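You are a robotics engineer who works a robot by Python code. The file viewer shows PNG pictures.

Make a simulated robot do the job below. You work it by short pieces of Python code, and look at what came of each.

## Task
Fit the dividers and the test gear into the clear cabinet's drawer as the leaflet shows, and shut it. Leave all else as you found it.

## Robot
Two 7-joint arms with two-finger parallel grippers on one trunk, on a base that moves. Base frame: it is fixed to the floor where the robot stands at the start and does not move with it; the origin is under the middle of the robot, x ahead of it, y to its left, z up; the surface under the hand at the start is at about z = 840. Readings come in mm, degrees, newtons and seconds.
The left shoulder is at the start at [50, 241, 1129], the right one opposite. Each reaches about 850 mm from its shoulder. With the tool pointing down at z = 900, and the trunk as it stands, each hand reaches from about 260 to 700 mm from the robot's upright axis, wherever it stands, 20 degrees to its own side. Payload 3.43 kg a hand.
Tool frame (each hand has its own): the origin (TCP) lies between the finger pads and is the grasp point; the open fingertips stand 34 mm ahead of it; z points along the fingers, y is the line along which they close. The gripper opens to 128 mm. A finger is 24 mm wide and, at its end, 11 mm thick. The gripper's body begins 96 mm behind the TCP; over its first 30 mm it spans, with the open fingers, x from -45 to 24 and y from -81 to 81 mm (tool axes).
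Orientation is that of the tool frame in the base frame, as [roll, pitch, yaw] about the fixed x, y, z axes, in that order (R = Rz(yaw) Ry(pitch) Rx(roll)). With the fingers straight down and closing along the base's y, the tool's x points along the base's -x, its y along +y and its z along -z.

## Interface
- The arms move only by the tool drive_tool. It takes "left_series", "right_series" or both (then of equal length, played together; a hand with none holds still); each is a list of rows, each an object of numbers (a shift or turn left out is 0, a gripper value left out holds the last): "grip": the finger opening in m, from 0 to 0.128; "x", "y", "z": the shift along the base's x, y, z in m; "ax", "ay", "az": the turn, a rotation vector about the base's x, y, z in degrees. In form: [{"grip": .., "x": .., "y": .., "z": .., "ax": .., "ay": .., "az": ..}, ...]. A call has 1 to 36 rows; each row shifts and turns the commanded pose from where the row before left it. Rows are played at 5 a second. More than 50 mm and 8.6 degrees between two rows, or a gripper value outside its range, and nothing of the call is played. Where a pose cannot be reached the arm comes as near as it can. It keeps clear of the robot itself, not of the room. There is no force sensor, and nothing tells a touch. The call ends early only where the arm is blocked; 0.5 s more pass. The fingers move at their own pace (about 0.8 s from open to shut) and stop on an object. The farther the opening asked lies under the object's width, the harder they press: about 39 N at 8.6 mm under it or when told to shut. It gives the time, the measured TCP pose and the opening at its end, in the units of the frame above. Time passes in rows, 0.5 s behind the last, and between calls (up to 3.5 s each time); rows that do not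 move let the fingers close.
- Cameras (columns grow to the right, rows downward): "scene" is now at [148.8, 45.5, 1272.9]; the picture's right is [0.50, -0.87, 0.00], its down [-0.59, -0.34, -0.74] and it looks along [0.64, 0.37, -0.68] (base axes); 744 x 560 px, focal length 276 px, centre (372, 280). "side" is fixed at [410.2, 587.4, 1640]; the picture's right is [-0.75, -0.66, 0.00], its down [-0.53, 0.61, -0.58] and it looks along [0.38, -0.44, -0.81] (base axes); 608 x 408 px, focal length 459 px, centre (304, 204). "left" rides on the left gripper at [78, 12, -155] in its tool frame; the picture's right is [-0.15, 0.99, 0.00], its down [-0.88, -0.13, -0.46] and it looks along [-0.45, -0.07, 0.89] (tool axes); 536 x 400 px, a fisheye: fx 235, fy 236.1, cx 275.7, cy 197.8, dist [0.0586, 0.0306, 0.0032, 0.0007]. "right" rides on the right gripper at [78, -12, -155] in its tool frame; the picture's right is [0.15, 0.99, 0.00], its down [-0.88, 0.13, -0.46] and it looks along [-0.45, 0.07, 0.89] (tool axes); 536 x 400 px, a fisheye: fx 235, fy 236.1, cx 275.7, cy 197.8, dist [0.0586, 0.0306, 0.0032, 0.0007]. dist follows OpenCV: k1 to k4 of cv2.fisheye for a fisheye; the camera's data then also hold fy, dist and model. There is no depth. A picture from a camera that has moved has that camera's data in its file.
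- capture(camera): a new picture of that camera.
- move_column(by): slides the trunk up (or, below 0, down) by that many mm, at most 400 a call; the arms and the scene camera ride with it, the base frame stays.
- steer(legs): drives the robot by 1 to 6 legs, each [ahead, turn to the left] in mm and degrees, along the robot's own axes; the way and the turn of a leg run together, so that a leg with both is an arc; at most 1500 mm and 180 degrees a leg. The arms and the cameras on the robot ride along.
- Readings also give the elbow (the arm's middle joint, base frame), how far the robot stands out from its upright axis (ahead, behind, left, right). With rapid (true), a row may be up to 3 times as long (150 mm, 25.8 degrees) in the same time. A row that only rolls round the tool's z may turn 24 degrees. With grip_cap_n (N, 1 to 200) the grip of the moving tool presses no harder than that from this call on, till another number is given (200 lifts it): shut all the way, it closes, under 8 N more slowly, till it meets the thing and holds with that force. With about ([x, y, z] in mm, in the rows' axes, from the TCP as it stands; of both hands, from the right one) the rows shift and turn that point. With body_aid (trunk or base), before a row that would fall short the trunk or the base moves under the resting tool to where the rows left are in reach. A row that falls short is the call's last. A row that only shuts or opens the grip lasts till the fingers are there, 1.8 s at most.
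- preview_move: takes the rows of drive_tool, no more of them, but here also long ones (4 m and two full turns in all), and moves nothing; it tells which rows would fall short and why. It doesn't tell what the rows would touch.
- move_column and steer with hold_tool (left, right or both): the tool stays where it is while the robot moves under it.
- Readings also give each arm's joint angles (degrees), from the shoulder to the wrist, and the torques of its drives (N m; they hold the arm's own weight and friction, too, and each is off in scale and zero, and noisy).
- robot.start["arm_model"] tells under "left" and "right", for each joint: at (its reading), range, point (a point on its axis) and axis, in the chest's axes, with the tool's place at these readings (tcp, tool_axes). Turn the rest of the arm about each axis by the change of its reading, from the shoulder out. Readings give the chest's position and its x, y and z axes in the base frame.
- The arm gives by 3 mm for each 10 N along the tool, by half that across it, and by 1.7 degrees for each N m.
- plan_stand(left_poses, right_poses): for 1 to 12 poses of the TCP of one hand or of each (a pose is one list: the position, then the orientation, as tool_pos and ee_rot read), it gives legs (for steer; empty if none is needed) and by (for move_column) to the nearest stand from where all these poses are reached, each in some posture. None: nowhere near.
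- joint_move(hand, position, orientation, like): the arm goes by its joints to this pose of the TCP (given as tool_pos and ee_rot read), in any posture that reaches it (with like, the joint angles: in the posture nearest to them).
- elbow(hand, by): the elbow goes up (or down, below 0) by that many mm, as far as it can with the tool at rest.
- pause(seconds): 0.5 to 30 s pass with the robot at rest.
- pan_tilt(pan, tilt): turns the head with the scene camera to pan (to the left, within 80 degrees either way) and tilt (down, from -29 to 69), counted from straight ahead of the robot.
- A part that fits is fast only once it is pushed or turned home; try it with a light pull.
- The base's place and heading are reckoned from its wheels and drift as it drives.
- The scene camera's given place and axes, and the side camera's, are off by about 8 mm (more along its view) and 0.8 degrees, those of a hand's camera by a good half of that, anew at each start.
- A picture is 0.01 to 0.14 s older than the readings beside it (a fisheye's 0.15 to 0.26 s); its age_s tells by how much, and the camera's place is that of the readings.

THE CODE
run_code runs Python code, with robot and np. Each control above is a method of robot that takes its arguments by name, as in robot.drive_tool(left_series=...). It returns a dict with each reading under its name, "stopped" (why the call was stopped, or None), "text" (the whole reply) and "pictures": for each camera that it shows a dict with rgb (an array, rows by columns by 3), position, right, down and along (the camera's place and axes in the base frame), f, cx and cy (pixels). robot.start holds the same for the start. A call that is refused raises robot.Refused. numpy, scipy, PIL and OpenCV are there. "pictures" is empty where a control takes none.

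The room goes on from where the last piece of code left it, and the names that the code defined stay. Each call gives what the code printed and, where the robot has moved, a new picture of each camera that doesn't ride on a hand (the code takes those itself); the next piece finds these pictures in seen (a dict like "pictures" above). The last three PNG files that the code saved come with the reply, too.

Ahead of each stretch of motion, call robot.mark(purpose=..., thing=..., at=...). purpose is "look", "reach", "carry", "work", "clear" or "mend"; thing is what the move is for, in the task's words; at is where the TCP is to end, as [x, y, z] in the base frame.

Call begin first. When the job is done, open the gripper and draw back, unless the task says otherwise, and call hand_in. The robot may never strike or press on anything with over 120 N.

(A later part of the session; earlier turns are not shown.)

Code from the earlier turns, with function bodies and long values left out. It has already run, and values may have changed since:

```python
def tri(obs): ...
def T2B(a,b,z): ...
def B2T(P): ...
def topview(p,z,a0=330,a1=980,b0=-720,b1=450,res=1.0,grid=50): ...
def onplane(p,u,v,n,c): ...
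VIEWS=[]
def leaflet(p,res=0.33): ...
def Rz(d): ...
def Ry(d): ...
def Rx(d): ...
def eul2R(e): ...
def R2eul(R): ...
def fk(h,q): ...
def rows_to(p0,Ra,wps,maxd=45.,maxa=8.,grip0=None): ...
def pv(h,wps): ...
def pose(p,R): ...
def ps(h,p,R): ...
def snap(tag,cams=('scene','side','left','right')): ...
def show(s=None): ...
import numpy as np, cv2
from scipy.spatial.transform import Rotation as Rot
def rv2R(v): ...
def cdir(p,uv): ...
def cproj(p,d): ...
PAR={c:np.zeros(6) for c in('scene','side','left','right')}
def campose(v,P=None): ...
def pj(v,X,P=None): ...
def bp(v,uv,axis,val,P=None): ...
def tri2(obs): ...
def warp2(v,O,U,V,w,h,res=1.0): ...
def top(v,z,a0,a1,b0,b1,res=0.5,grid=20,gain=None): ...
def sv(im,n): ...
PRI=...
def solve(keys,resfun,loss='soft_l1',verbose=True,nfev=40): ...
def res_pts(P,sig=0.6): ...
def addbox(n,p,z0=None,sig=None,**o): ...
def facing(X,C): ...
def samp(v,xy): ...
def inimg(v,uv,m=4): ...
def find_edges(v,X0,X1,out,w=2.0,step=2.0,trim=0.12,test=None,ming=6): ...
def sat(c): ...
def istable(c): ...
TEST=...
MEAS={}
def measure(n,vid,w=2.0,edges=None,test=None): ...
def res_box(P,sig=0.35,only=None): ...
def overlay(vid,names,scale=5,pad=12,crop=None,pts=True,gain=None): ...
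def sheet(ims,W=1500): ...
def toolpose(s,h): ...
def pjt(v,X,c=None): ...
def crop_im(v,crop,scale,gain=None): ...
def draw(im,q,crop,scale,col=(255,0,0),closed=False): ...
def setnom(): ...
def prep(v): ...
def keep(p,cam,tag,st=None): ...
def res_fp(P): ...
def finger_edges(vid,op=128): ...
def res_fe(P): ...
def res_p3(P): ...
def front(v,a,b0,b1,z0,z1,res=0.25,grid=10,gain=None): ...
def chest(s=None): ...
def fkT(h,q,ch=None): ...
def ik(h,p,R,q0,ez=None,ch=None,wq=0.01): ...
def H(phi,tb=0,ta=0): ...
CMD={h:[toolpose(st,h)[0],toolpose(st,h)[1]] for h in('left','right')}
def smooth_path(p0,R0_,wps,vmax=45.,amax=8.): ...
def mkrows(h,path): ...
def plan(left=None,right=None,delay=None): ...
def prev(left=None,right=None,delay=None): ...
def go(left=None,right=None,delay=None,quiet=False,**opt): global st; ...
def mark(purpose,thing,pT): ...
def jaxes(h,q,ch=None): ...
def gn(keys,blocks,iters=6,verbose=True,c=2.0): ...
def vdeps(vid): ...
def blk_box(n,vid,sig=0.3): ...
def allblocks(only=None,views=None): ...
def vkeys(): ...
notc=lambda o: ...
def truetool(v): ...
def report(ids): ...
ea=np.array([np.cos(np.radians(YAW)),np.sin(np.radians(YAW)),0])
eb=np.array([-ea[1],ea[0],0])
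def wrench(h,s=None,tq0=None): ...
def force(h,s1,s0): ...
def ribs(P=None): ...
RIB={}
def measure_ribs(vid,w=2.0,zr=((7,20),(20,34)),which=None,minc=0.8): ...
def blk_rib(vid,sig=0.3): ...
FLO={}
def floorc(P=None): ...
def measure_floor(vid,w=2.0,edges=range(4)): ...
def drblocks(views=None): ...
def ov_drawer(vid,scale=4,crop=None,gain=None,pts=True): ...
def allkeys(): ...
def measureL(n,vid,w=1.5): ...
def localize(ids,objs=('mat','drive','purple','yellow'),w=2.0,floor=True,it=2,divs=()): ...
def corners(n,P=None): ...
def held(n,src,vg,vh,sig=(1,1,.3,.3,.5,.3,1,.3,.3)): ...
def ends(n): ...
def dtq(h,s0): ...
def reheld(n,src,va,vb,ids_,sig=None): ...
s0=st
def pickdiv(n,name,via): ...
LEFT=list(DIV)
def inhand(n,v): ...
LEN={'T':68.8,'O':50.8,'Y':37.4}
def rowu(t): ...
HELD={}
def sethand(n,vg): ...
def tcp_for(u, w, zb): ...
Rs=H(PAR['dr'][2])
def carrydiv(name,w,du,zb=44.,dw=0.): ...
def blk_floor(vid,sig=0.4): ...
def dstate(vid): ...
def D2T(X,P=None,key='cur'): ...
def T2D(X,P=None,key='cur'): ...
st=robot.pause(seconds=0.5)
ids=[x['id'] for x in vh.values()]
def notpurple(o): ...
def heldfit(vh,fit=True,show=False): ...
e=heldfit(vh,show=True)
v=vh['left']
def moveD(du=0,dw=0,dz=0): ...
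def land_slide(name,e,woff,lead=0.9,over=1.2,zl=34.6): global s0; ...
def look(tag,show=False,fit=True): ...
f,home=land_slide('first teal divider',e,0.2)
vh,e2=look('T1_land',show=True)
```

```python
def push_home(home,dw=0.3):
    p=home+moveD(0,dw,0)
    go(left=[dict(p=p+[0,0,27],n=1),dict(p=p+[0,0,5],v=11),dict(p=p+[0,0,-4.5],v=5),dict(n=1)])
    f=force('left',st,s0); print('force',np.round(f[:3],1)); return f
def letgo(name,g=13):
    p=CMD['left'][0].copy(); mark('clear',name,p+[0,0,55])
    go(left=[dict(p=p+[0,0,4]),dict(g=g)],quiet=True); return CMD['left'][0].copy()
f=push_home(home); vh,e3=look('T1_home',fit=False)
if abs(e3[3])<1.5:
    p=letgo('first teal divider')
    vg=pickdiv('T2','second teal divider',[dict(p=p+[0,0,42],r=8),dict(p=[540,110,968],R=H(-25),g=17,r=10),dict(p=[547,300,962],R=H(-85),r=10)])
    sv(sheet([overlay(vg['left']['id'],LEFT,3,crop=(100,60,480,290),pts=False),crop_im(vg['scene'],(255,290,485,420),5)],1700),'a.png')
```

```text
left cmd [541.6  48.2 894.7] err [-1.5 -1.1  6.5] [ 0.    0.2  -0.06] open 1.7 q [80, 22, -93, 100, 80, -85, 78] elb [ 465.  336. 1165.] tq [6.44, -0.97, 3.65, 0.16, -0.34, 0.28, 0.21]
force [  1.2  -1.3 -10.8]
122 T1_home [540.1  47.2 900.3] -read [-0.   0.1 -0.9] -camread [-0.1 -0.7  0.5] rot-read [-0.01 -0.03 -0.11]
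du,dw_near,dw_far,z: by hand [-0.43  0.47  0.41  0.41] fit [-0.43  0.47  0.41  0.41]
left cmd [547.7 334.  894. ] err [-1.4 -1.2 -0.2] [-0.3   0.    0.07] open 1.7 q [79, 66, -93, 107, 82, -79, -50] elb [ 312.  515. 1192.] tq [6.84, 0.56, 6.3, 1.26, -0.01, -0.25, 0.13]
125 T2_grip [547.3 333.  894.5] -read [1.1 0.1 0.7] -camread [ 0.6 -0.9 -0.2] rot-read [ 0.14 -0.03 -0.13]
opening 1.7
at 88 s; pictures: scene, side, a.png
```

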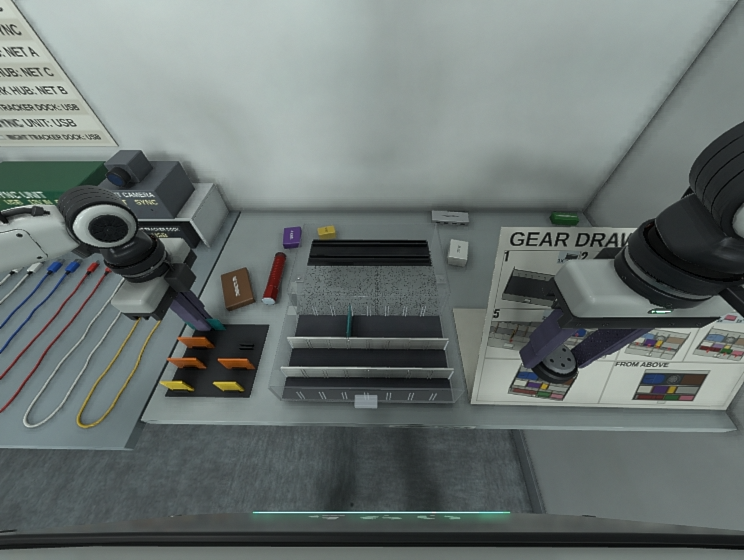

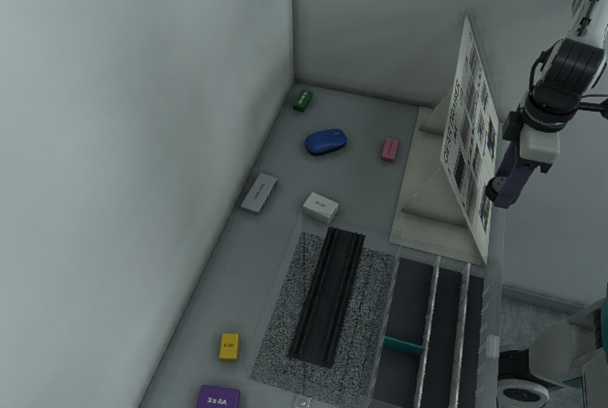

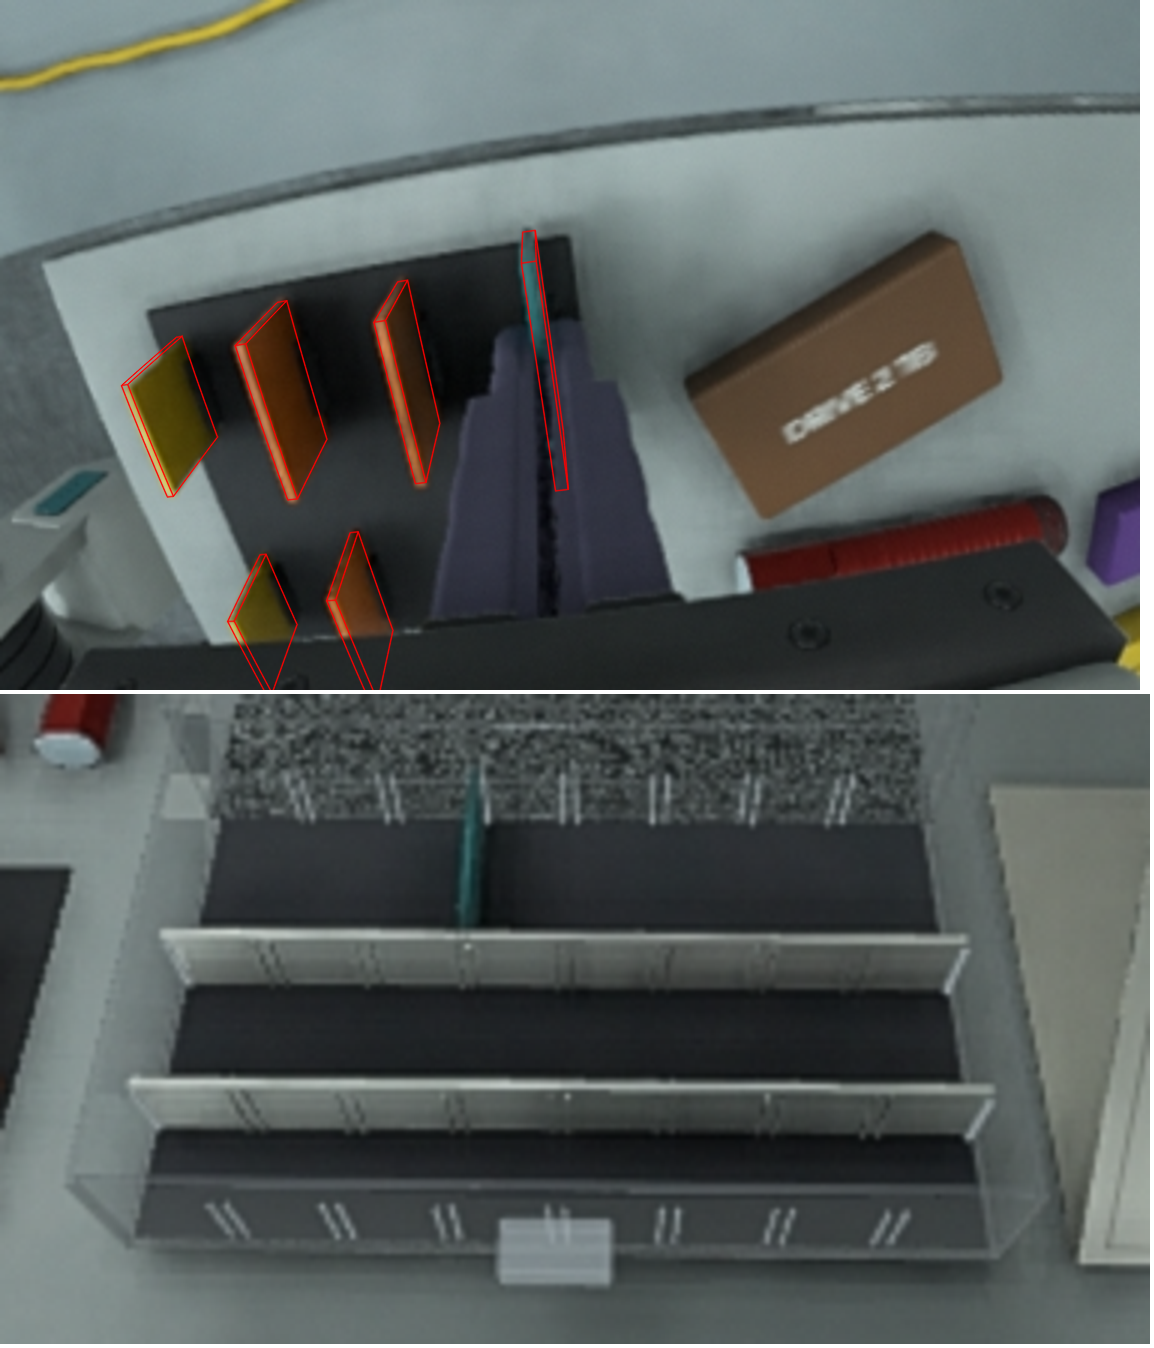

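```python
def carrydiv(name,w,du,zb=43.5,dw=0.):
    t=HELD['t']; hv=tcp_for(rowu(t)+du,w+dw,zb); p=CMD['left'][0].copy(); HELD['w']=w
    mark('carry',name,tcp_for(rowu(t),w,0))
    a_mid=min(hv[0],525)
    go(left=[dict(p=p+[0,0,14],v=14),dict(p=[p[0],p[1]-12,952],R=H(-82),r=8),dict(p=[(p[0]+a_mid)/2,190,980],R=H(-55),r=8),dict(p=[hv[0]-(4 if t=='T' else -3 if t=='Y' else 0),hv[1]+12,975],R=Rs,r=8),dict(p=hv+[0,0,12],v=16,r=2),dict(p=hv,v=7),dict(n=1)])
sethand('T2',vg)
carrydiv('second teal divider',-36.38,-1.0)
vh,e=look('T2_hover',show=True)
def nearview(vh,name='b.png'):
    v=vh['left']; t=HELD['t']; un=rowu(t)-LEN[t]/2; uf=rowu(t)+LEN[t]/2; ims=[]
    for u,z in((un,36.5),(un,e[3]),(uf,1.)):
        im=np.ascontiguousarray(warp2(v,D2T([u+8,HELD['w']+10,z]),-eb,-ea,20,16,0.04)); cv2.line(im,(250,0),(250,400),(255,0,0),1); cv2.line(im,(0,200),(500,200),(255,0,0),1); ims.append(im)
    sv(sheet(ims,1800),name)
nearview(vh)
```

```text
{'n': 'T2', 't': 'T', 'x': np.float64(1.4828693373662303), 'ztop': np.float64(12.881597589377973), 'w': 36.38}
left cmd [539.1 -26.  943.7] err [-1.1 -0.7 -0.6] [0.   0.1  0.24] open 1.7 q [85, 9, -92, 92, 85, -88, 82] elb [ 482.  268. 1196.] tq [9.56, -0.51, 6.82, 0.95, -0.11, -0.02, 0.12]
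128 T2_hover [538.2 -27.5 944.6] -read [ 0.1 -0.8  1.5] -camread [ 0.4 -0.2  1.1] rot-read [ 0.02  0.08 -0.01]
du,dw_near,dw_far,z: by hand [-2.11 -1.71 -1.29 44.39] fit [-2.34 -1.46 -1.09 44.51]
at 92 s; pictures: scene, side, a.png, b.png
```

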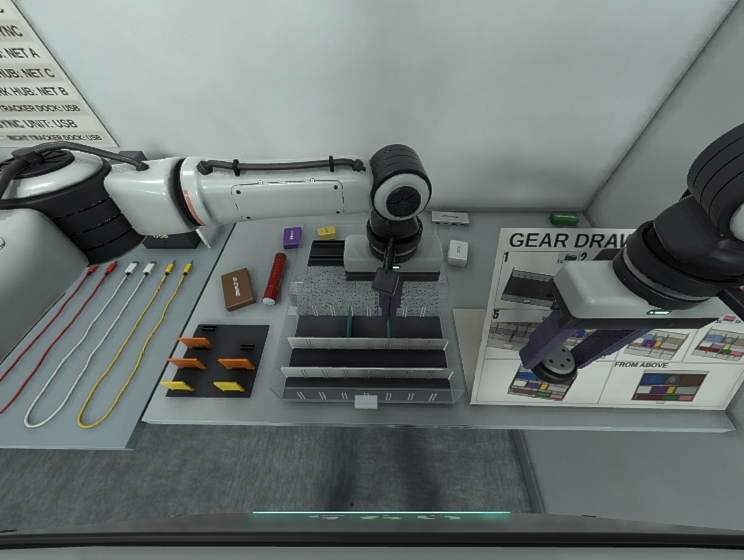

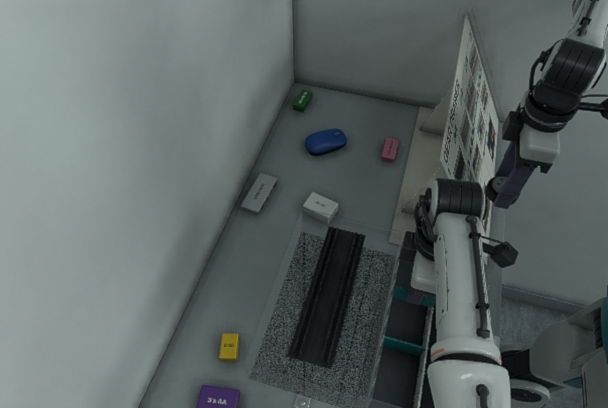

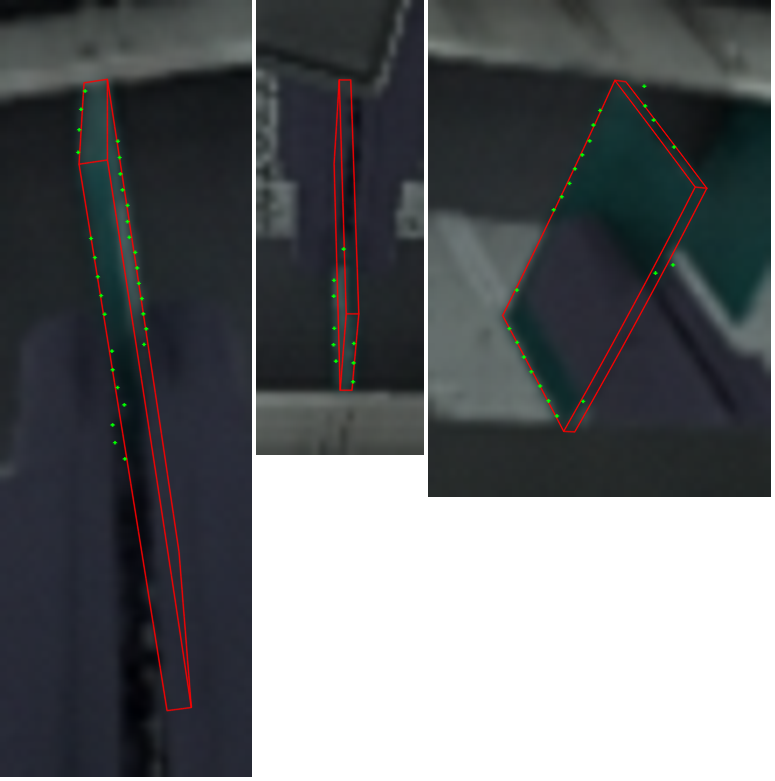

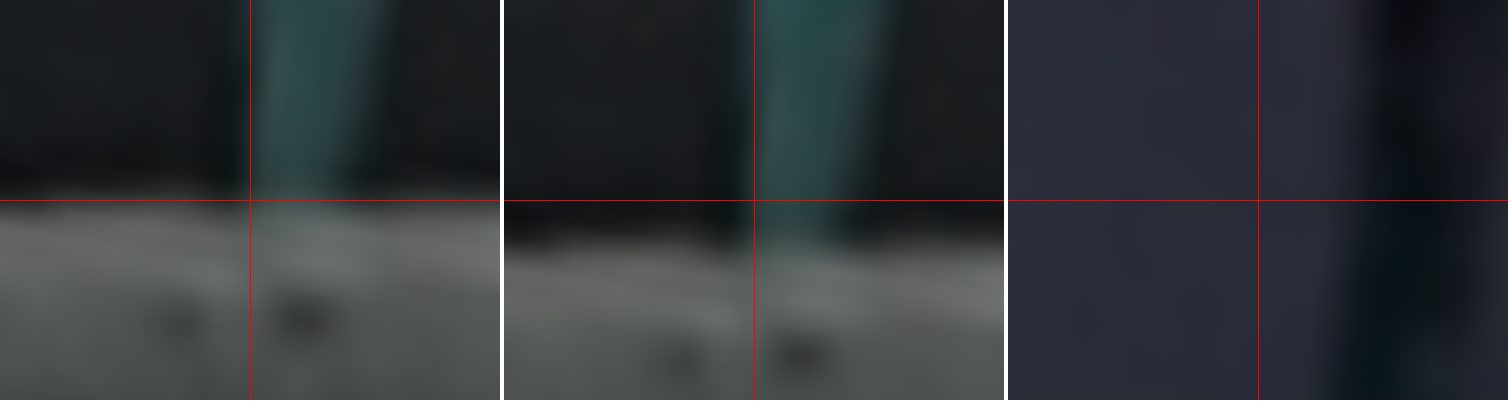

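```python
def land_slide(name,e,woff,lead=0.9,over=1.2,zl=34.6,dyaw=0.):
    global s0
    s0=st; p=CMD['left'][0].copy(); dw=(e[1]+e[2])/2-woff
    mark('work',name+', into its slots',p+moveD(-e[0],-dw,-e[3]))
    pa=p+moveD(-e[0],-dw-lead,0); z=lambda zb:np.array([0,0,zb-e[3]])
    go(left=[dict(p=pa+z(min(e[3],42.5)),R=Rz(dyaw)@CMD['left'][1],n=2),dict(p=pa+z(zl),n=2),dict(p=pa+z(zl-0.8)+moveD(0,lead+over),n=4),dict(n=1)])
    f=force('left',st,s0); print('force',np.round(f[:3],1),dtq('left',s0))
    return f,p+moveD(-e[0],-dw,-e[3])
e=np.array([-2.2,-1.6,-1.2,44.4])
f,home=land_slide('second teal divider',e,0.3,dyaw=-0.4)
vh,e2=look('T2_land',show=True)
if f[2]>-2.2 and e2[3]<35.2:
    f=push_home(home); vh,e3=look('T2_home',fit=False)
```

```text
left cmd [541.4 -23.2 933.1] err [-1.9 -2.3  4.1] [-0.41 -0.29 -0.26] open 1.7 q [84, 10, -92, 92, 84, -87, 81] elb [ 481.  272. 1191.] tq [7.91, -0.16, 4.19, 0.17, -0.13, -0.62, 0.14]
force [-0.1  2.2 -5.7] [-1.65  0.35 -2.63 -0.78 -0.02 -0.6   0.02]
131 T2_land [539.3 -26.  936.5] -read [-0.1 -0.5 -0.7] -camread [-0.1 -0.9  0.1] rot-read [0.11 0.09 0.25]
du,dw_near,dw_far,z: by hand [-0.63 -0.13 -0.48 36.36] fit [-0.97  0.08 -0.41 36.59]
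at 94 s; pictures: scene, side, a.png
```

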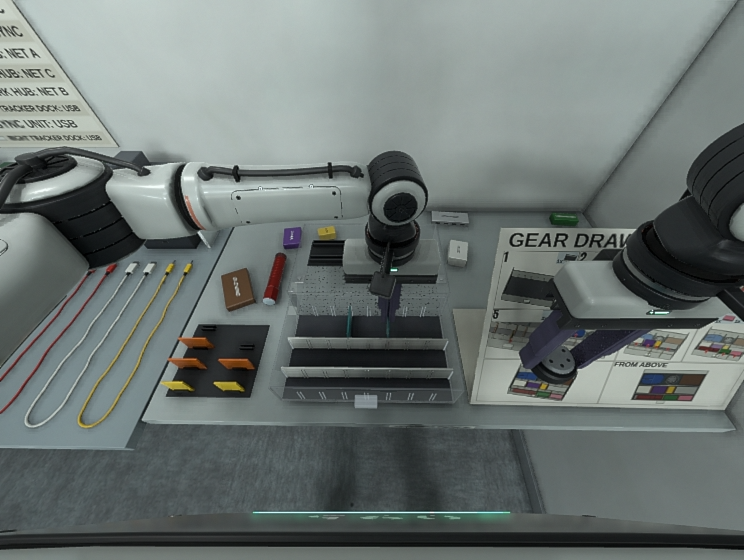

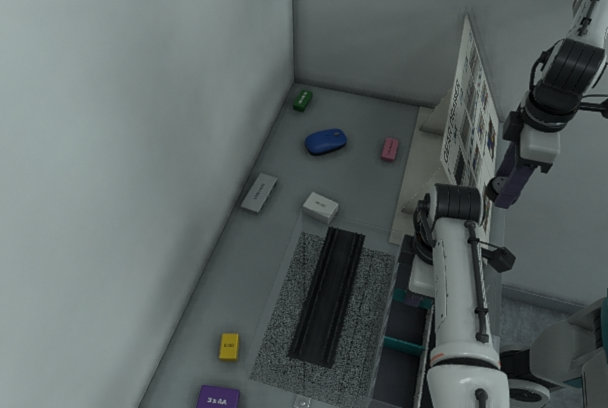

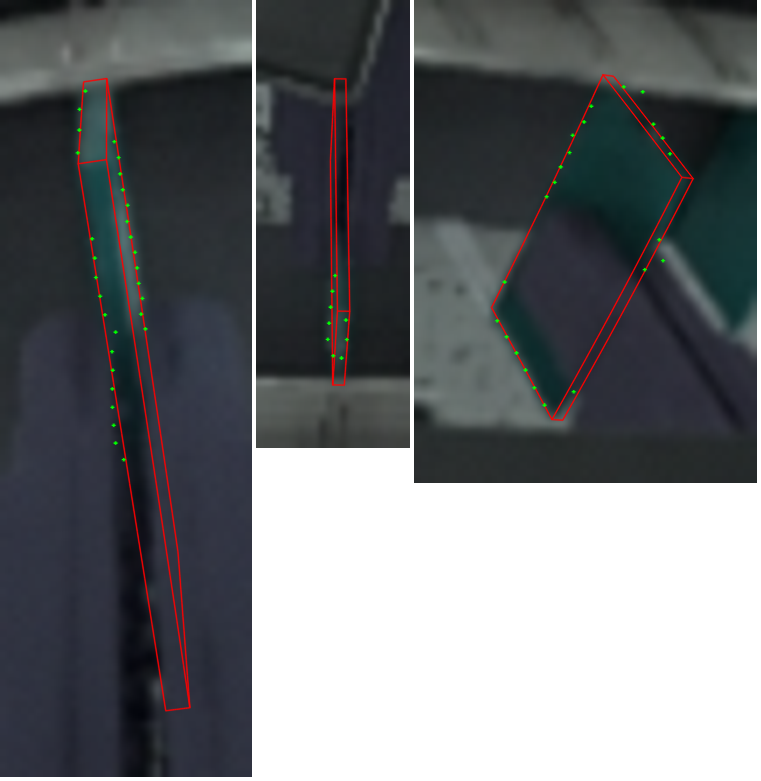

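```python
p=CMD['left'][0].copy()
go(left=[dict(p=p+moveD(0,0.2,1.5),R=Rz(0.15)@CMD['left'][1]),dict(p=p+moveD(0,0.8,1.2),n=2),dict(p=p+moveD(0,0.6,-0.3)),dict(n=1)]); f=force('left',st,s0); print(np.round(f[:3],1))
vh,e2=look('T2_land2')
if f[2]>-2.2 and e2[3]<35.2:
    f=push_home(home); vh,e3=look('T2_home',fit=False)
```

```text
left cmd [541.4 -22.6 932.8] err [-0.8 -1.7  1.6] [-0.5   0.11 -0.31] open 1.8 q [84, 10, -92, 92, 84, -87, 81] elb [ 480.  273. 1190.] tq [9.27, 0.43, 5.23, 0.68, -0.16, -1.33, 0.12]
[-0.5  4.9 -0.5]
134 T2_land2 [539.8 -24.9 934.4] -read [-0.8 -0.6  0. ] -camread [1.  0.6 0.5] rot-read [0.12 0.1  0.17]
du,dw_near,dw_far,z: by hand [-0.53  0.91  0.58 34.28] fit [-1.01  1.1   0.7  34.54]
left cmd [541.4 -24.1 894.8] err [-2.  -1.1  3.9] [-0.21 -0.3  -0.11] open 1.5 q [80, 9, -94, 90, 80, -84, 80] elb [ 478.  269. 1167.] tq [7.04, -0.3, 2.8, 0.14, -0.3, -0.47, 0.17]
force [ 0.5  1.7 -9.7]
137 T2_home [539.7 -25.4 900.2] -read [ 0.3 -0.3  1.5] -camread [-0.3 -0.   1. ] rot-read [ 0.14  0.19 -0.  ]
du,dw_near,dw_far,z: by hand [-0.35  0.68  0.39  0.04] fit [-0.35  0.68  0.39  0.04]
at 96 s; pictures: scene, side
```

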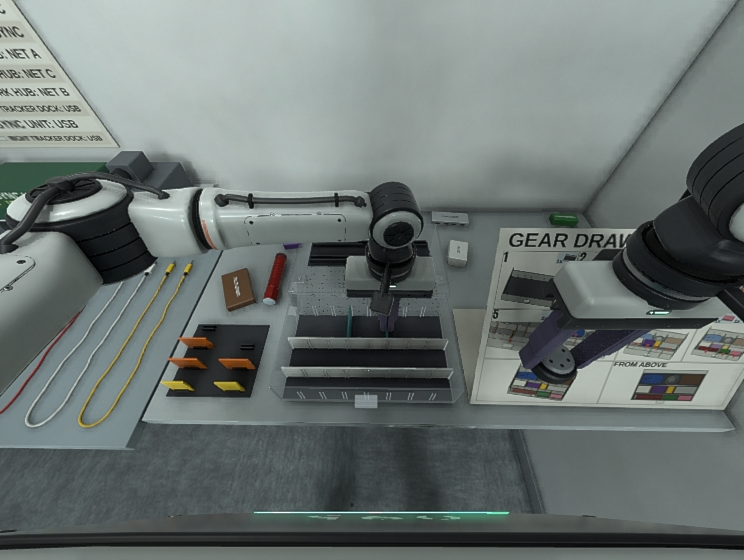

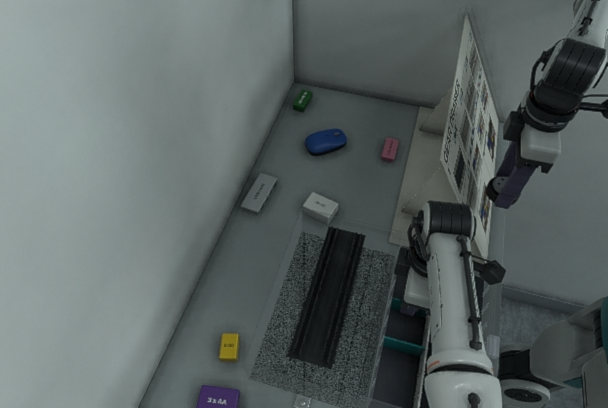

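```python
def via_to(n,p):
    c=PAR[n]; zt_=968
    return [dict(p=p+[0,0,42],r=8),dict(p=[(p[0]*2+c[0])/3,max(p[1]+45,90),zt_],R=H(-25),g=17,r=10),dict(p=[c[0],c[1]-35,962],R=H(-85),r=10)]
p=letgo('second teal divider')
vg=pickdiv('O1','first orange divider',via_to('O1',p))
im0=overlay(vg['left']['id'],LEFT,3,crop=(150,60,380,230),pts=False); sv(sheet([im0,crop_im(vg['scene'],(255,290,485,420),4)],1700),'c.png')
if 0.8<st['left_opening']<3.5:
    sethand('O1',vg); carrydiv('first orange divider',72.76,0.0,dw=0.3)
    vh,e=look('O1_hover',show=True); nearview(vh)
```

```text
left cmd [466.4 245.7 894. ] err [-0.4 -0.8  0.3] [0.   0.2  0.07] open 2.2 q [79, 63, -97, 127, 76, -80, -25] elb [ 329.  503. 1189.] tq [6.42, 0.58, 5.77, 1.56, -0.08, -0.09, 0.1]
140 O1_grip [466.6 244.8 893.4] -read [ 0.6  0.  -0.9] -camread [ 1.1  0.1 -0.6] rot-read [-0.1  -0.22 -0.03]
opening 2.2
{'n': 'O1', 't': 'O', 'x': np.float64(1.2361749278918241), 'ztop': np.float64(11.805290782738826), 'w': -36.38}
left cmd [477.6  84.3 942.6] err [-0.1 -1.2 -0.5] [-0.2   0.3  -0.06] open 1.7 q [86, 32, -93, 119, 84, -87, 87] elb [ 450.  386. 1193.] tq [8.07, -0.8, 6.2, 0.93, -0.13, -0.03, 0.12]
143 O1_hover [476.4  83.1 943.1] -read [-1.  0.  1.] -camread [0.8 0.7 1.2] rot-read [-0.01 -0.07  0.17]
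du,dw_near,dw_far,z: by hand [-1.34 -1.31 -1.1  44.  ] fit [-1.19 -1.12 -0.89 43.22]
at 105 s; pictures: scene, side, c.png, a.png, b.png
```

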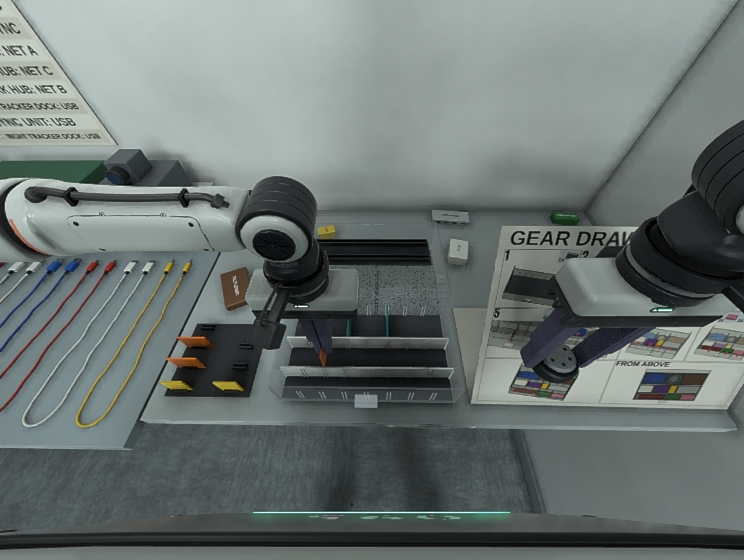

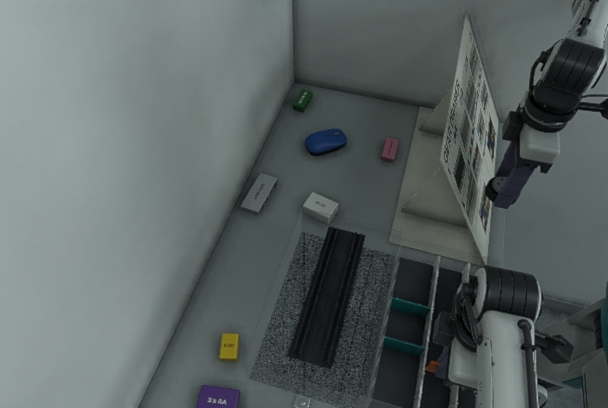

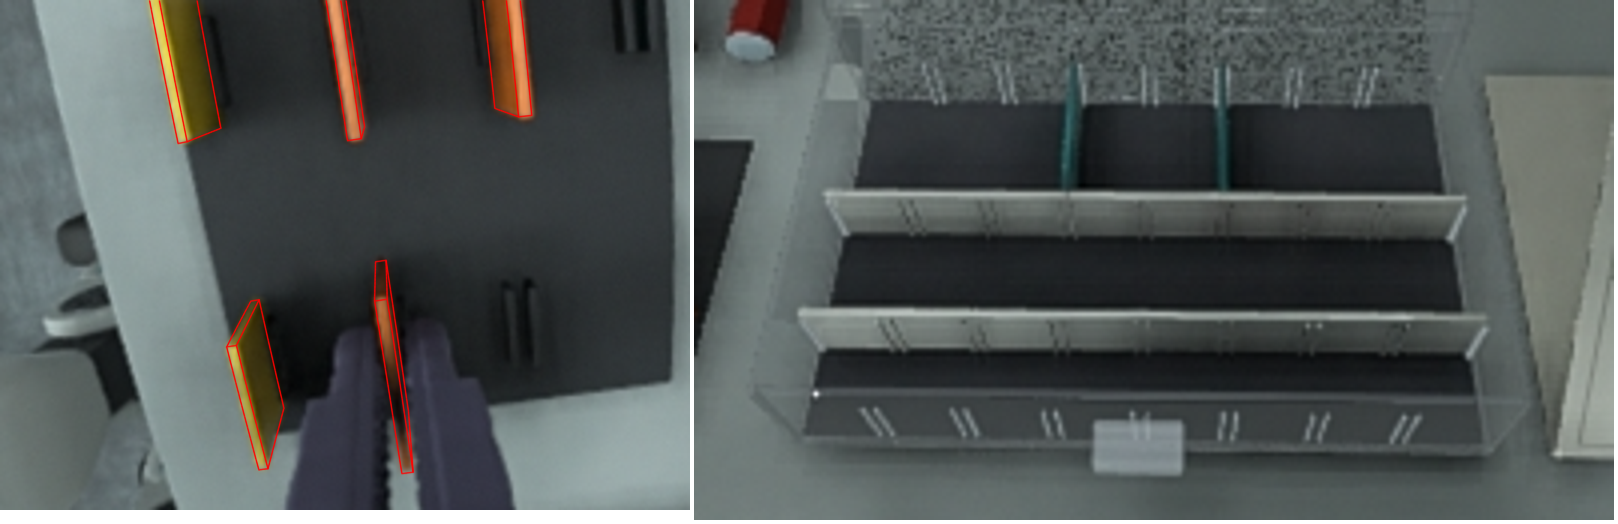

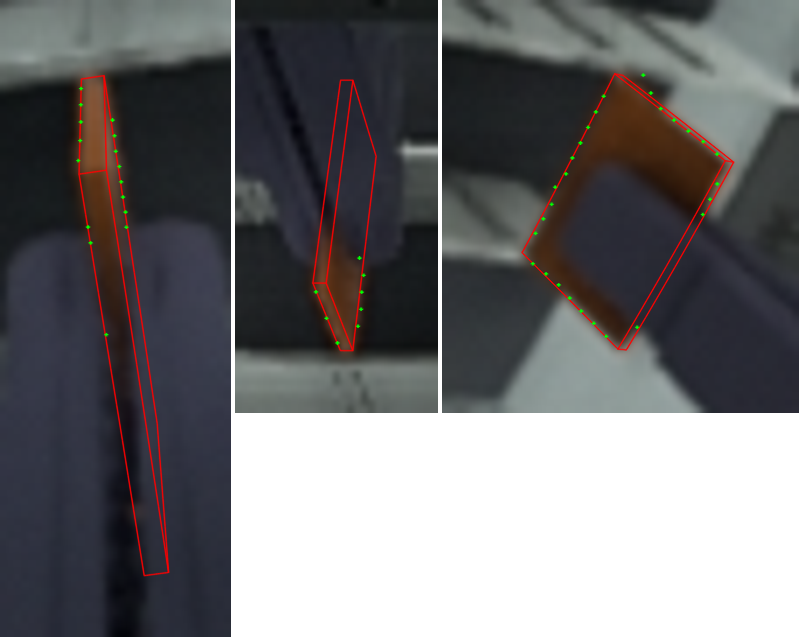

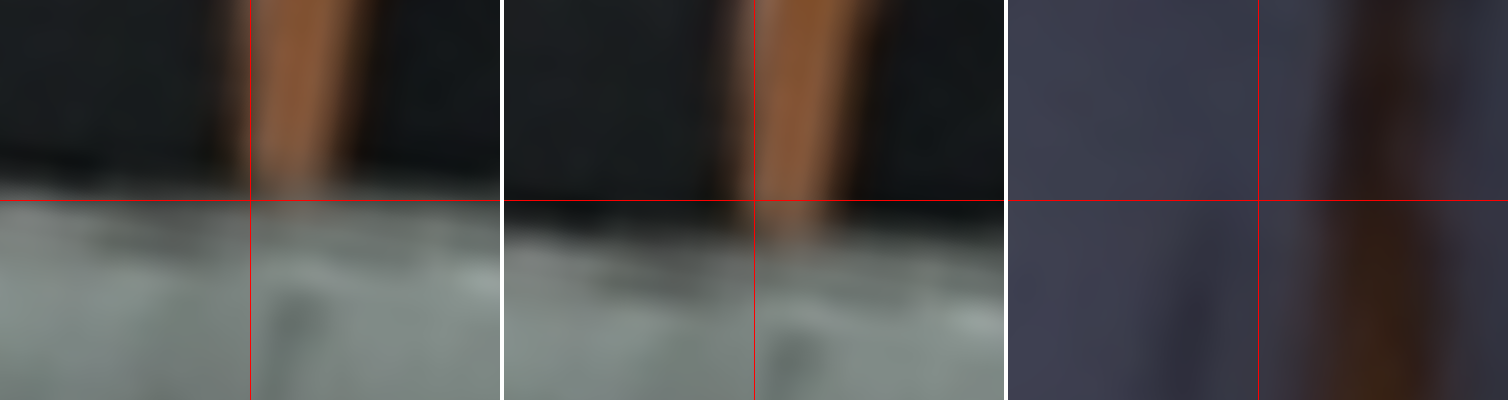

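```python
def land_slide(name,e,woff,lead=0.8,over=1.3,zl=35.2,dyaw=0.):
    global s0
    s0=st; p=CMD['left'][0].copy(); dw=(e[1]+e[2])/2-woff
    mark('work',name+', into its slots',p+moveD(-e[0],-dw,-e[3]))
    pa=p+moveD(-e[0],-dw-lead,0); z=lambda zb:np.array([0,0,zb-e[3]])
    go(left=[dict(p=pa+z(min(e[3],42.5)),R=Rz(dyaw)@CMD['left'][1],n=2),dict(p=pa+z(zl+0.3),n=2),dict(p=pa+z(zl)+moveD(0,lead+over),n=3),dict(p=pa+z(zl-1.8)+moveD(0,lead+over-0.3)),dict(n=1)])
    f=force('left',st,s0); print('force',np.round(f[:3],1),dtq('left',s0))
    return f,p+moveD(-e[0],-dw,-e[3])
def insert(name,tag,e,woff=0.5,dyaw=0.):
    global vh,e2,e3,home
    f,home=land_slide(name,e,woff,dyaw=dyaw)
    vh,e2=look(tag+'_land',show=False)
    if f[2]>-2.5 and e2[3]<35.2:
        f=push_home(home,0); vh,e3=look(tag+'_home',fit=False); return abs(e3[3])<1.6
    return False
ok=insert('first orange divider','O1',np.array([-1.4,-1.2,-1.0,43.7])); print(ok)
```

```text
left cmd [479.   86.9 932.3] err [-0.4 -2.5  7.2] [-0.21 -0.9  -0.16] open 1.7 q [85, 32, -94, 120, 83, -86, 87] elb [ 444.  384. 1195.] tq [5.21, 0.14, 1.57, -0.17, -0.21, -0.44, 0.16]
force [  0.6   1.5 -13.5] [-2.86  0.94 -4.63 -1.1  -0.08 -0.41  0.04]
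146 O1_land [478.3  84.2 939.4] -read [-0.4 -0.3 -0.1] -camread [-1.8  0.8  0.4] rot-read [-0.01  0.08  0.16]
du,dw_near,dw_far,z: by hand [ 1.47 -0.17 -0.07 40.34] fit [1.530e+00 1.000e-02 8.000e-02 3.965e+01]
False
at 107 s; pictures: scene, side
```

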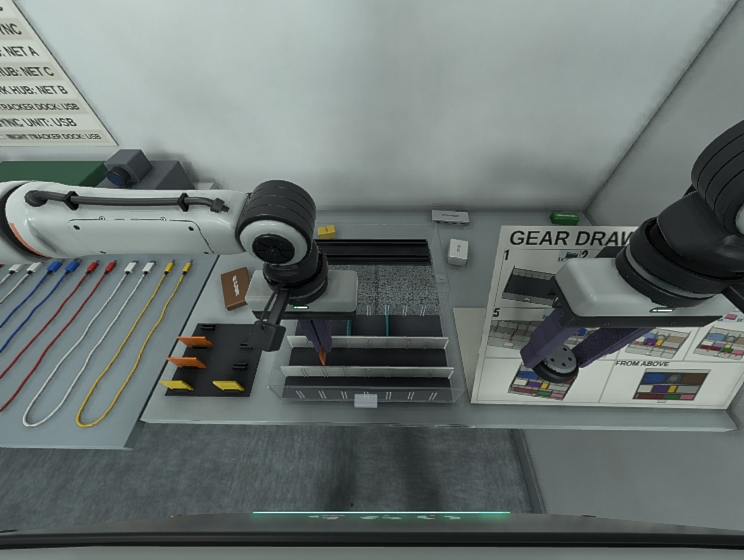

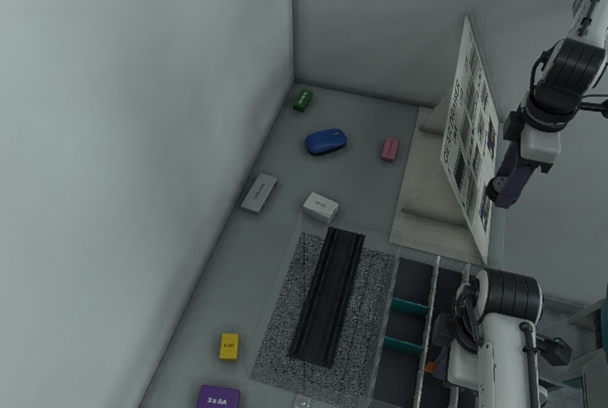

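```python
mark('mend','first orange divider, into its slots',home)
p=CMD['left'][0].copy(); p[2]=938.6
go(left=[dict(p=p+moveD(0,-1.6,0),n=1),dict(p=p+moveD(-1.3,-1.8,-0.3),n=3),dict(p=p+moveD(-1.1,-1.8,-1.5)),dict(n=1)]); f=force('left',st,s0); print(np.round(f[:3],1))
vh,e=look('O1_m1')
```

```text
left cmd [477.9  85.1 937.1] err [-0.3 -1.2  3.6] [-0.01 -0.4   0.04] open 1.7 q [85, 32, -93, 119, 83, -87, 87] elb [ 450.  386. 1196.] tq [6.57, 0.06, 4.49, 0.49, -0.01, -0.23, 0.08]
[-0.4  0.8 -5.1]
149 O1_m1 [477.4  83.6 939.6] -read [-0.2 -0.3 -1.1] -camread [-0.6  1.2 -1.6] rot-read [0.08 0.01 0.09]
du,dw_near,dw_far,z: by hand [ 0.16 -0.5  -0.28 40.54] fit [ 0.15 -0.29 -0.09 39.78]
at 108 s; pictures: scene, side
```

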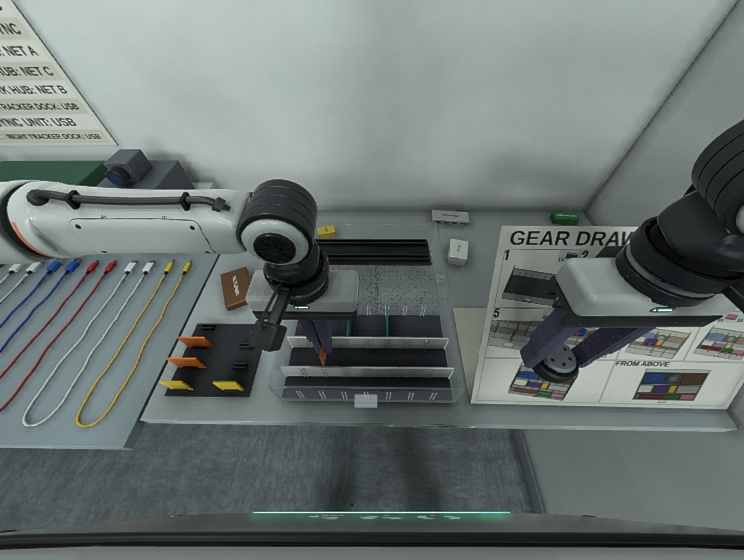

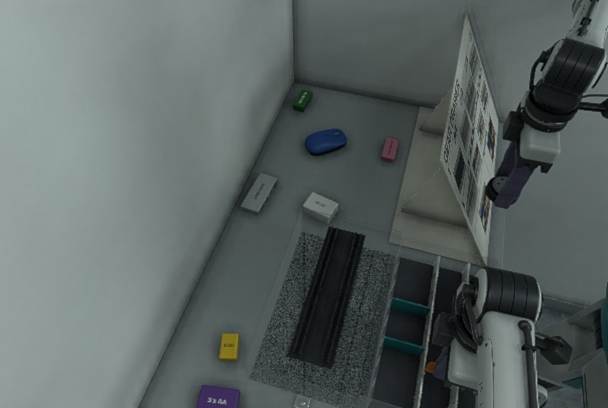

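```python
def longtops(v,w0,span=30):
    out=[]
    for name,u in(('L1',PAR['dg'][5]),('L2',PAR['dg'][6])):
        res=[]
        for (du,z) in((1.5,40),(-1.5,0)):
            us=[]
            for wa,wb in((w0+8,w0+span),(w0-span,w0-8)):
                X0=D2T([u+du,wa,z]);X1=D2T([u+du,wb,z]); inside=pj(v,D2T([u,(wa+wb)/2,20]))
                uv=find_edges(v,X0,X1,inside,2,step=1.0,trim=0.02,test=lambda i,o:i.mean()>o.mean()*1.5 and notpurple(o))
                if len(uv)>3: us+=list(T2D(np.atleast_2d(bp(v,uv,2,PAR['dr'][3]+z)))[:,0]-du)
            res.append(round(float(np.median(us)),2) if us else None)
        out.append((name,'top,bottom u',res))
    return out
for i in (115,128,143,146,149): print(i,longtops(VIEWS[i],{115:36.4,128:-36.4}.get(i,72.8)))
print(PAR['dg'][5:],rowu('O'))
nearview(vh)
sv(sheet([crop_im(VIEWS[i],(400,170,470,240),8) for i in(145,148,151)],1800),'a.png')
```

```text
115 [('L1', 'top,bottom u', [40.29, None]), ('L2', 'top,bottom u', [94.15, 93.96])]
128 [('L1', 'top,bottom u', [40.8, None]), ('L2', 'top,bottom u', [94.05, 93.96])]
143 [('L1', 'top,bottom u', [39.24, 39.07]), ('L2', 'top,bottom u', [93.76, 94.14])]
146 [('L1', 'top,bottom u', [39.07, 39.0]), ('L2', 'top,bottom u', [94.49, 93.98])]
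149 [('L1', 'top,bottom u', [39.1, 39.01]), ('L2', 'top,bottom u', [93.58, 94.03])]
[39.32257498 94.4566759 ] 66.8896254421797
at 108 s; pictures: b.png, a.png
```

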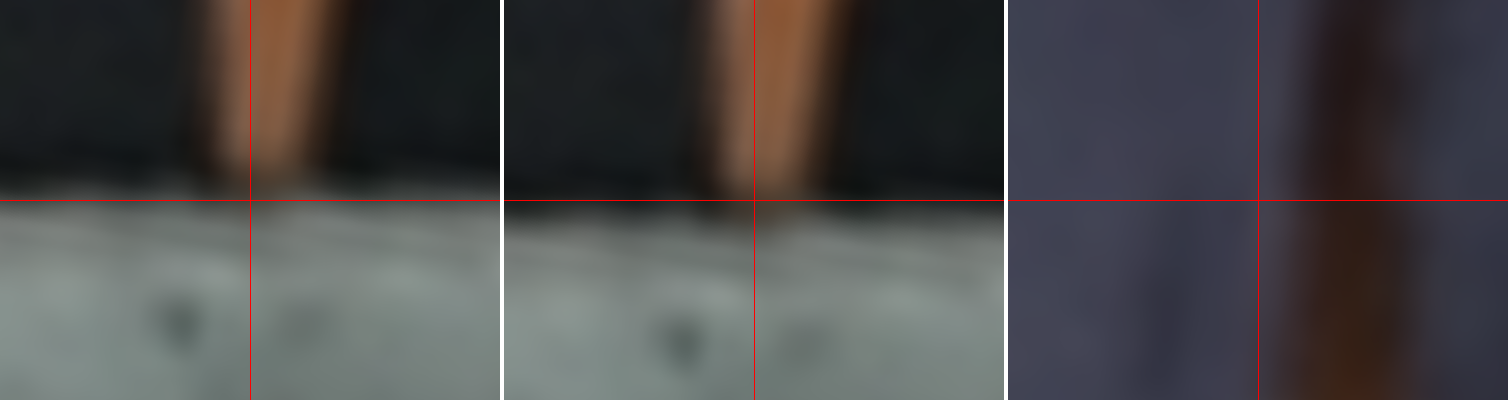

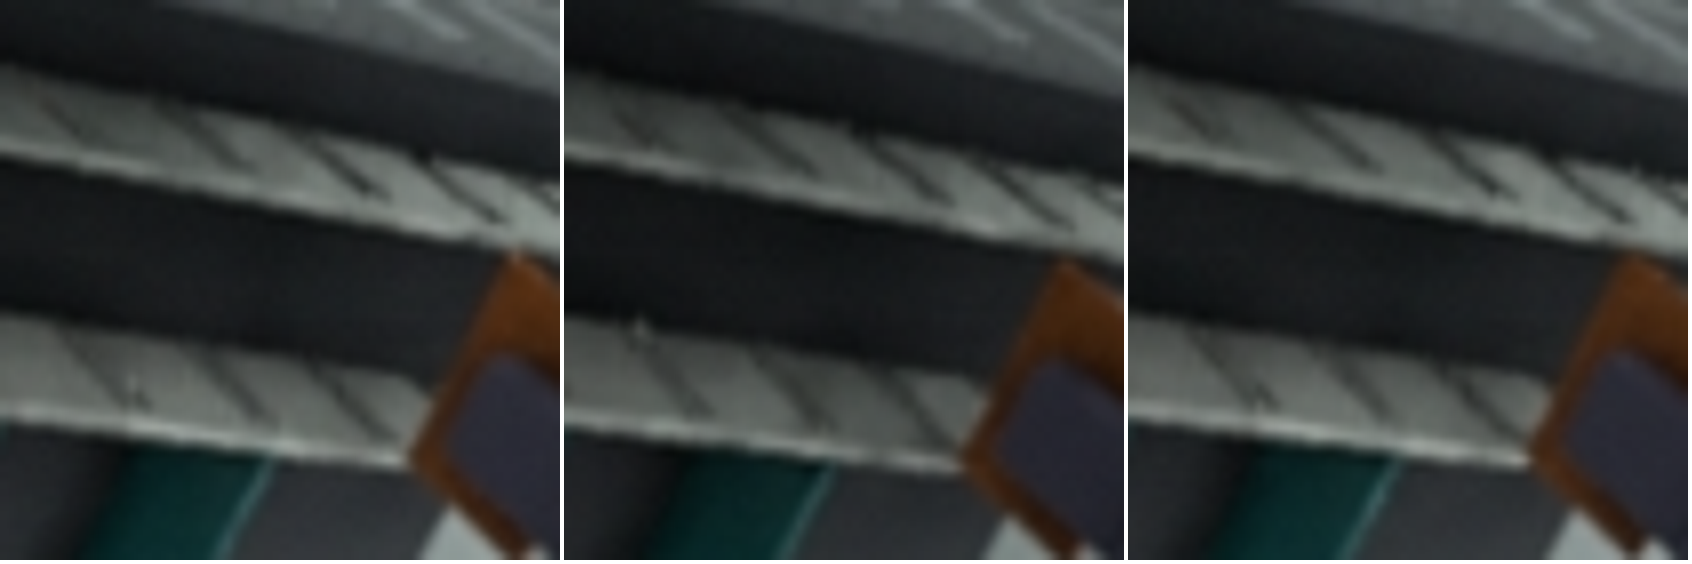

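```python
p=CMD['left'][0].copy()
go(left=[dict(p=p+moveD(-0.3,0,1.0),n=1),dict(p=p+moveD(-1.1,0,0.8),n=2),dict(p=p+moveD(-1.0,0,-1.0)),dict(n=1)]); f=force('left',st,s0); print(np.round(f[:3],1))
vh,e=look('O1_m2'); print(longtops(vh['left'],72.8))
```

```text
left cmd [476.9  85.2 936.1] err [-0.3 -1.3 -0.3] [ 0.2  -0.1  -0.06] open 1.7 q [85, 31, -94, 119, 83, -87, 87] elb [ 443.  382. 1193.] tq [7.73, -0.94, 6.15, 0.74, -0.03, -0.08, 0.11]
[-0.3  0.2 -0.3]
152 O1_m2 [476.3  83.8 936.7] -read [-0.3 -0.1  0.9] -camread [-0.6  0.2 -0.4] rot-read [-0.07  0.03  0.2 ]
du,dw_near,dw_far,z: by hand [-1.23 -0.36 -0.13 37.64] fit [-1.32 -0.15  0.06 37.02]
[('L1', 'top,bottom u', [38.71, 39.0]), ('L2', 'top,bottom u', [93.9, 93.96])]
at 110 s; pictures: scene, side
```

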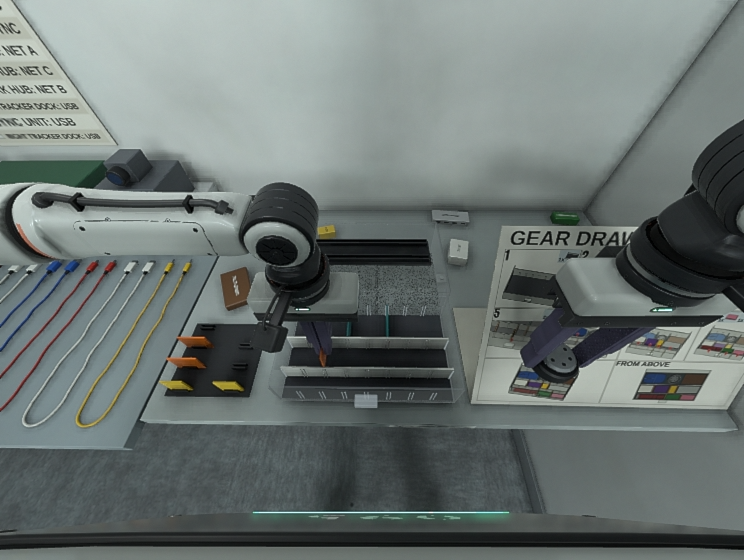

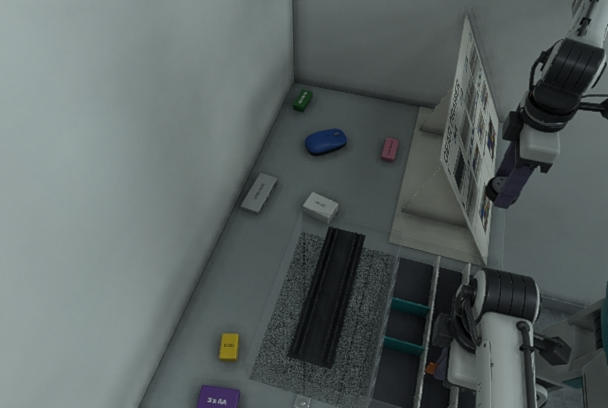

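```python
def slide_only(name,tag,e,woff=0.5,over=1.2,zl=35.3):
    global vh,e2,e3,home
    p=CMD['left'][0].copy(); dw=(e[1]+e[2])/2-woff; home=p+moveD(0.2,-dw,-e[3]); mark('work',name+', into its slots',home)
    go(left=[dict(p=p+moveD(0,0,zl-e[3]),n=1),dict(p=p+moveD(0.2,-dw+over,zl-e[3]),n=3),dict(p=p+moveD(0.2,-dw+over-0.3,zl-1.8-e[3])),dict(n=1)])
    f=force('left',st,s0); print('force',np.round(f[:3],1)); vh,e2=look(tag+'_land')
    if f[2]>-2.5 and e2[3]<35.2:
        f=push_home(home,0); vh,e3=look(tag+'_home',fit=False); return abs(e3[3])<1.6
    return False
ok=slide_only('first orange divider','O1',np.array([-1.25,-0.25,-0.05,37.2])); print(ok)
```

```text
left cmd [477.1  86.7 932.4] err [-0.7 -2.2  0.2] [ 0.2  -0.2  -0.06] open 1.7 q [85, 32, -94, 119, 82, -86, 87] elb [ 447.  384. 1192.] tq [7.8, -0.95, 5.56, 1.05, 0.2, -0.31, 0.12]
force [-1.2  1.  -0.4]
155 O1_land [476.4  85.  932.9] -read [0.  0.4 0.3] -camread [-1.7 -0.   0.2] rot-read [-0.09  0.08  0.21]
du,dw_near,dw_far,z: by hand [-1.08  0.82  1.06 33.83] fit [-1.14  1.06  1.29 33.34]
left cmd [477.1  85.8 894.4] err [-1.  -0.   5.4] [ 0.3  -0.1  -0.06] open 1.7 q [82, 31, -97, 118, 78, -83, 87] elb [ 445.  379. 1173.] tq [6.1, -1.19, 3.24, 0.0, -0.47, 0.43, 0.16]
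force [  1.4  -1.6 -11.2]
158 O1_home [476.8  84.5 899.6] -read [ 0.7 -1.2 -0.2] -camread [-0.3 -1.2  1. ] rot-read [-0.08  0.05  0.2 ]
du,dw_near,dw_far,z: by hand [-0.72  0.5   0.72  0.55] fit [-0.72  0.5   0.72  0.55]
True
at 112 s; pictures: scene, side
```

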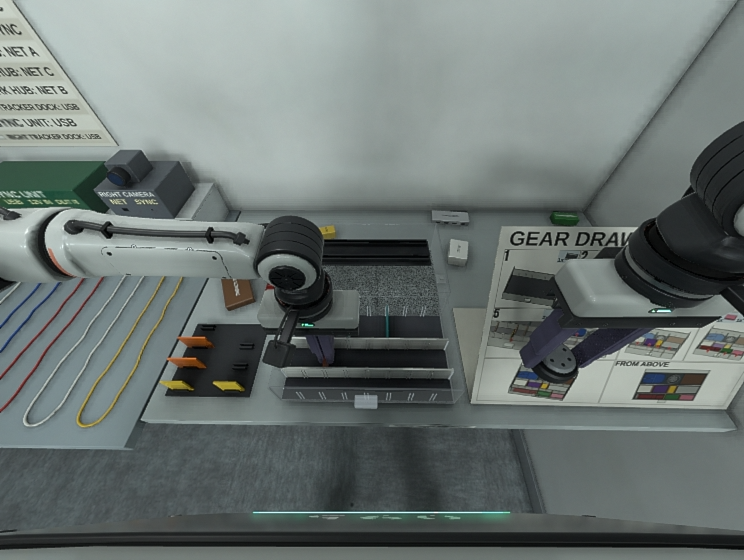

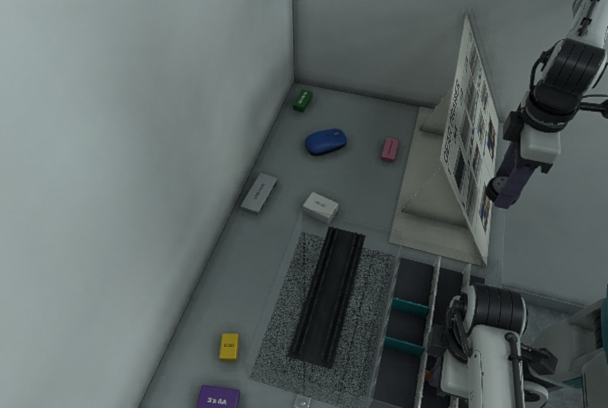

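```python
p=letgo('first orange divider')
vg=pickdiv('O2','second orange divider',via_to('O2',p))
im0=overlay(vg['left']['id'],LEFT,3,crop=(150,60,380,230),pts=False); sv(sheet([im0,crop_im(vg['scene'],(255,290,485,420),4)],1700),'c.png')
if 0.8<st['left_opening']<3.5:
    sethand('O2',vg); carrydiv('second orange divider',0.,0.2,dw=1.1,zb=42.8)
    vh,e=look('O2_hover',show=True); print(longtops(vh['left'],0.))
```

```text
left cmd [467.9 335.4 894. ] err [-1.4 -0.3 -0.2] [0.2  0.2  0.07] open 1.9 q [79, 78, -96, 124, 78, -78, -43] elb [ 255.  537. 1202.] tq [5.3, 0.33, 5.91, 1.26, -0.08, -0.16, 0.13]
161 O2_grip [467.3 334.5 892.7] -read [ 0.9 -0.6 -1.1] -camread [-0.  -0.7 -1.4] rot-read [ 0.05 -0.2   0.05]
opening 1.9
{'n': 'O2', 't': 'O', 'x': np.float64(1.2118443978252018), 'ztop': np.float64(11.056698588558248), 'w': 72.76}
left cmd [476.7  12.4 941.1] err [ 1.2  0.  -2.1] [-0.   -0.3  -0.16] open 1.7 q [87, 18, -95, 111, 85, -86, 93] elb [ 476.  315. 1198.] tq [8.55, -0.42, 6.24, 0.92, -0.18, -0.04, 0.16]
164 O2_hover [477.3  12.  940.4] -read [-0.5 -0.4  1.4] -camread [ 1.8  0.7 -0.5] rot-read [-0.07  0.04  0.2 ]
du,dw_near,dw_far,z: by hand [ 1.11  0.53  0.67 42.  ] fit [ 1.8   0.67  0.72 41.35]
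[('L1', 'top,bottom u', [39.06, 39.02]), ('L2', 'top,bottom u', [94.24, 94.02])]
at 122 s; pictures: scene, side, c.png, a.png
```

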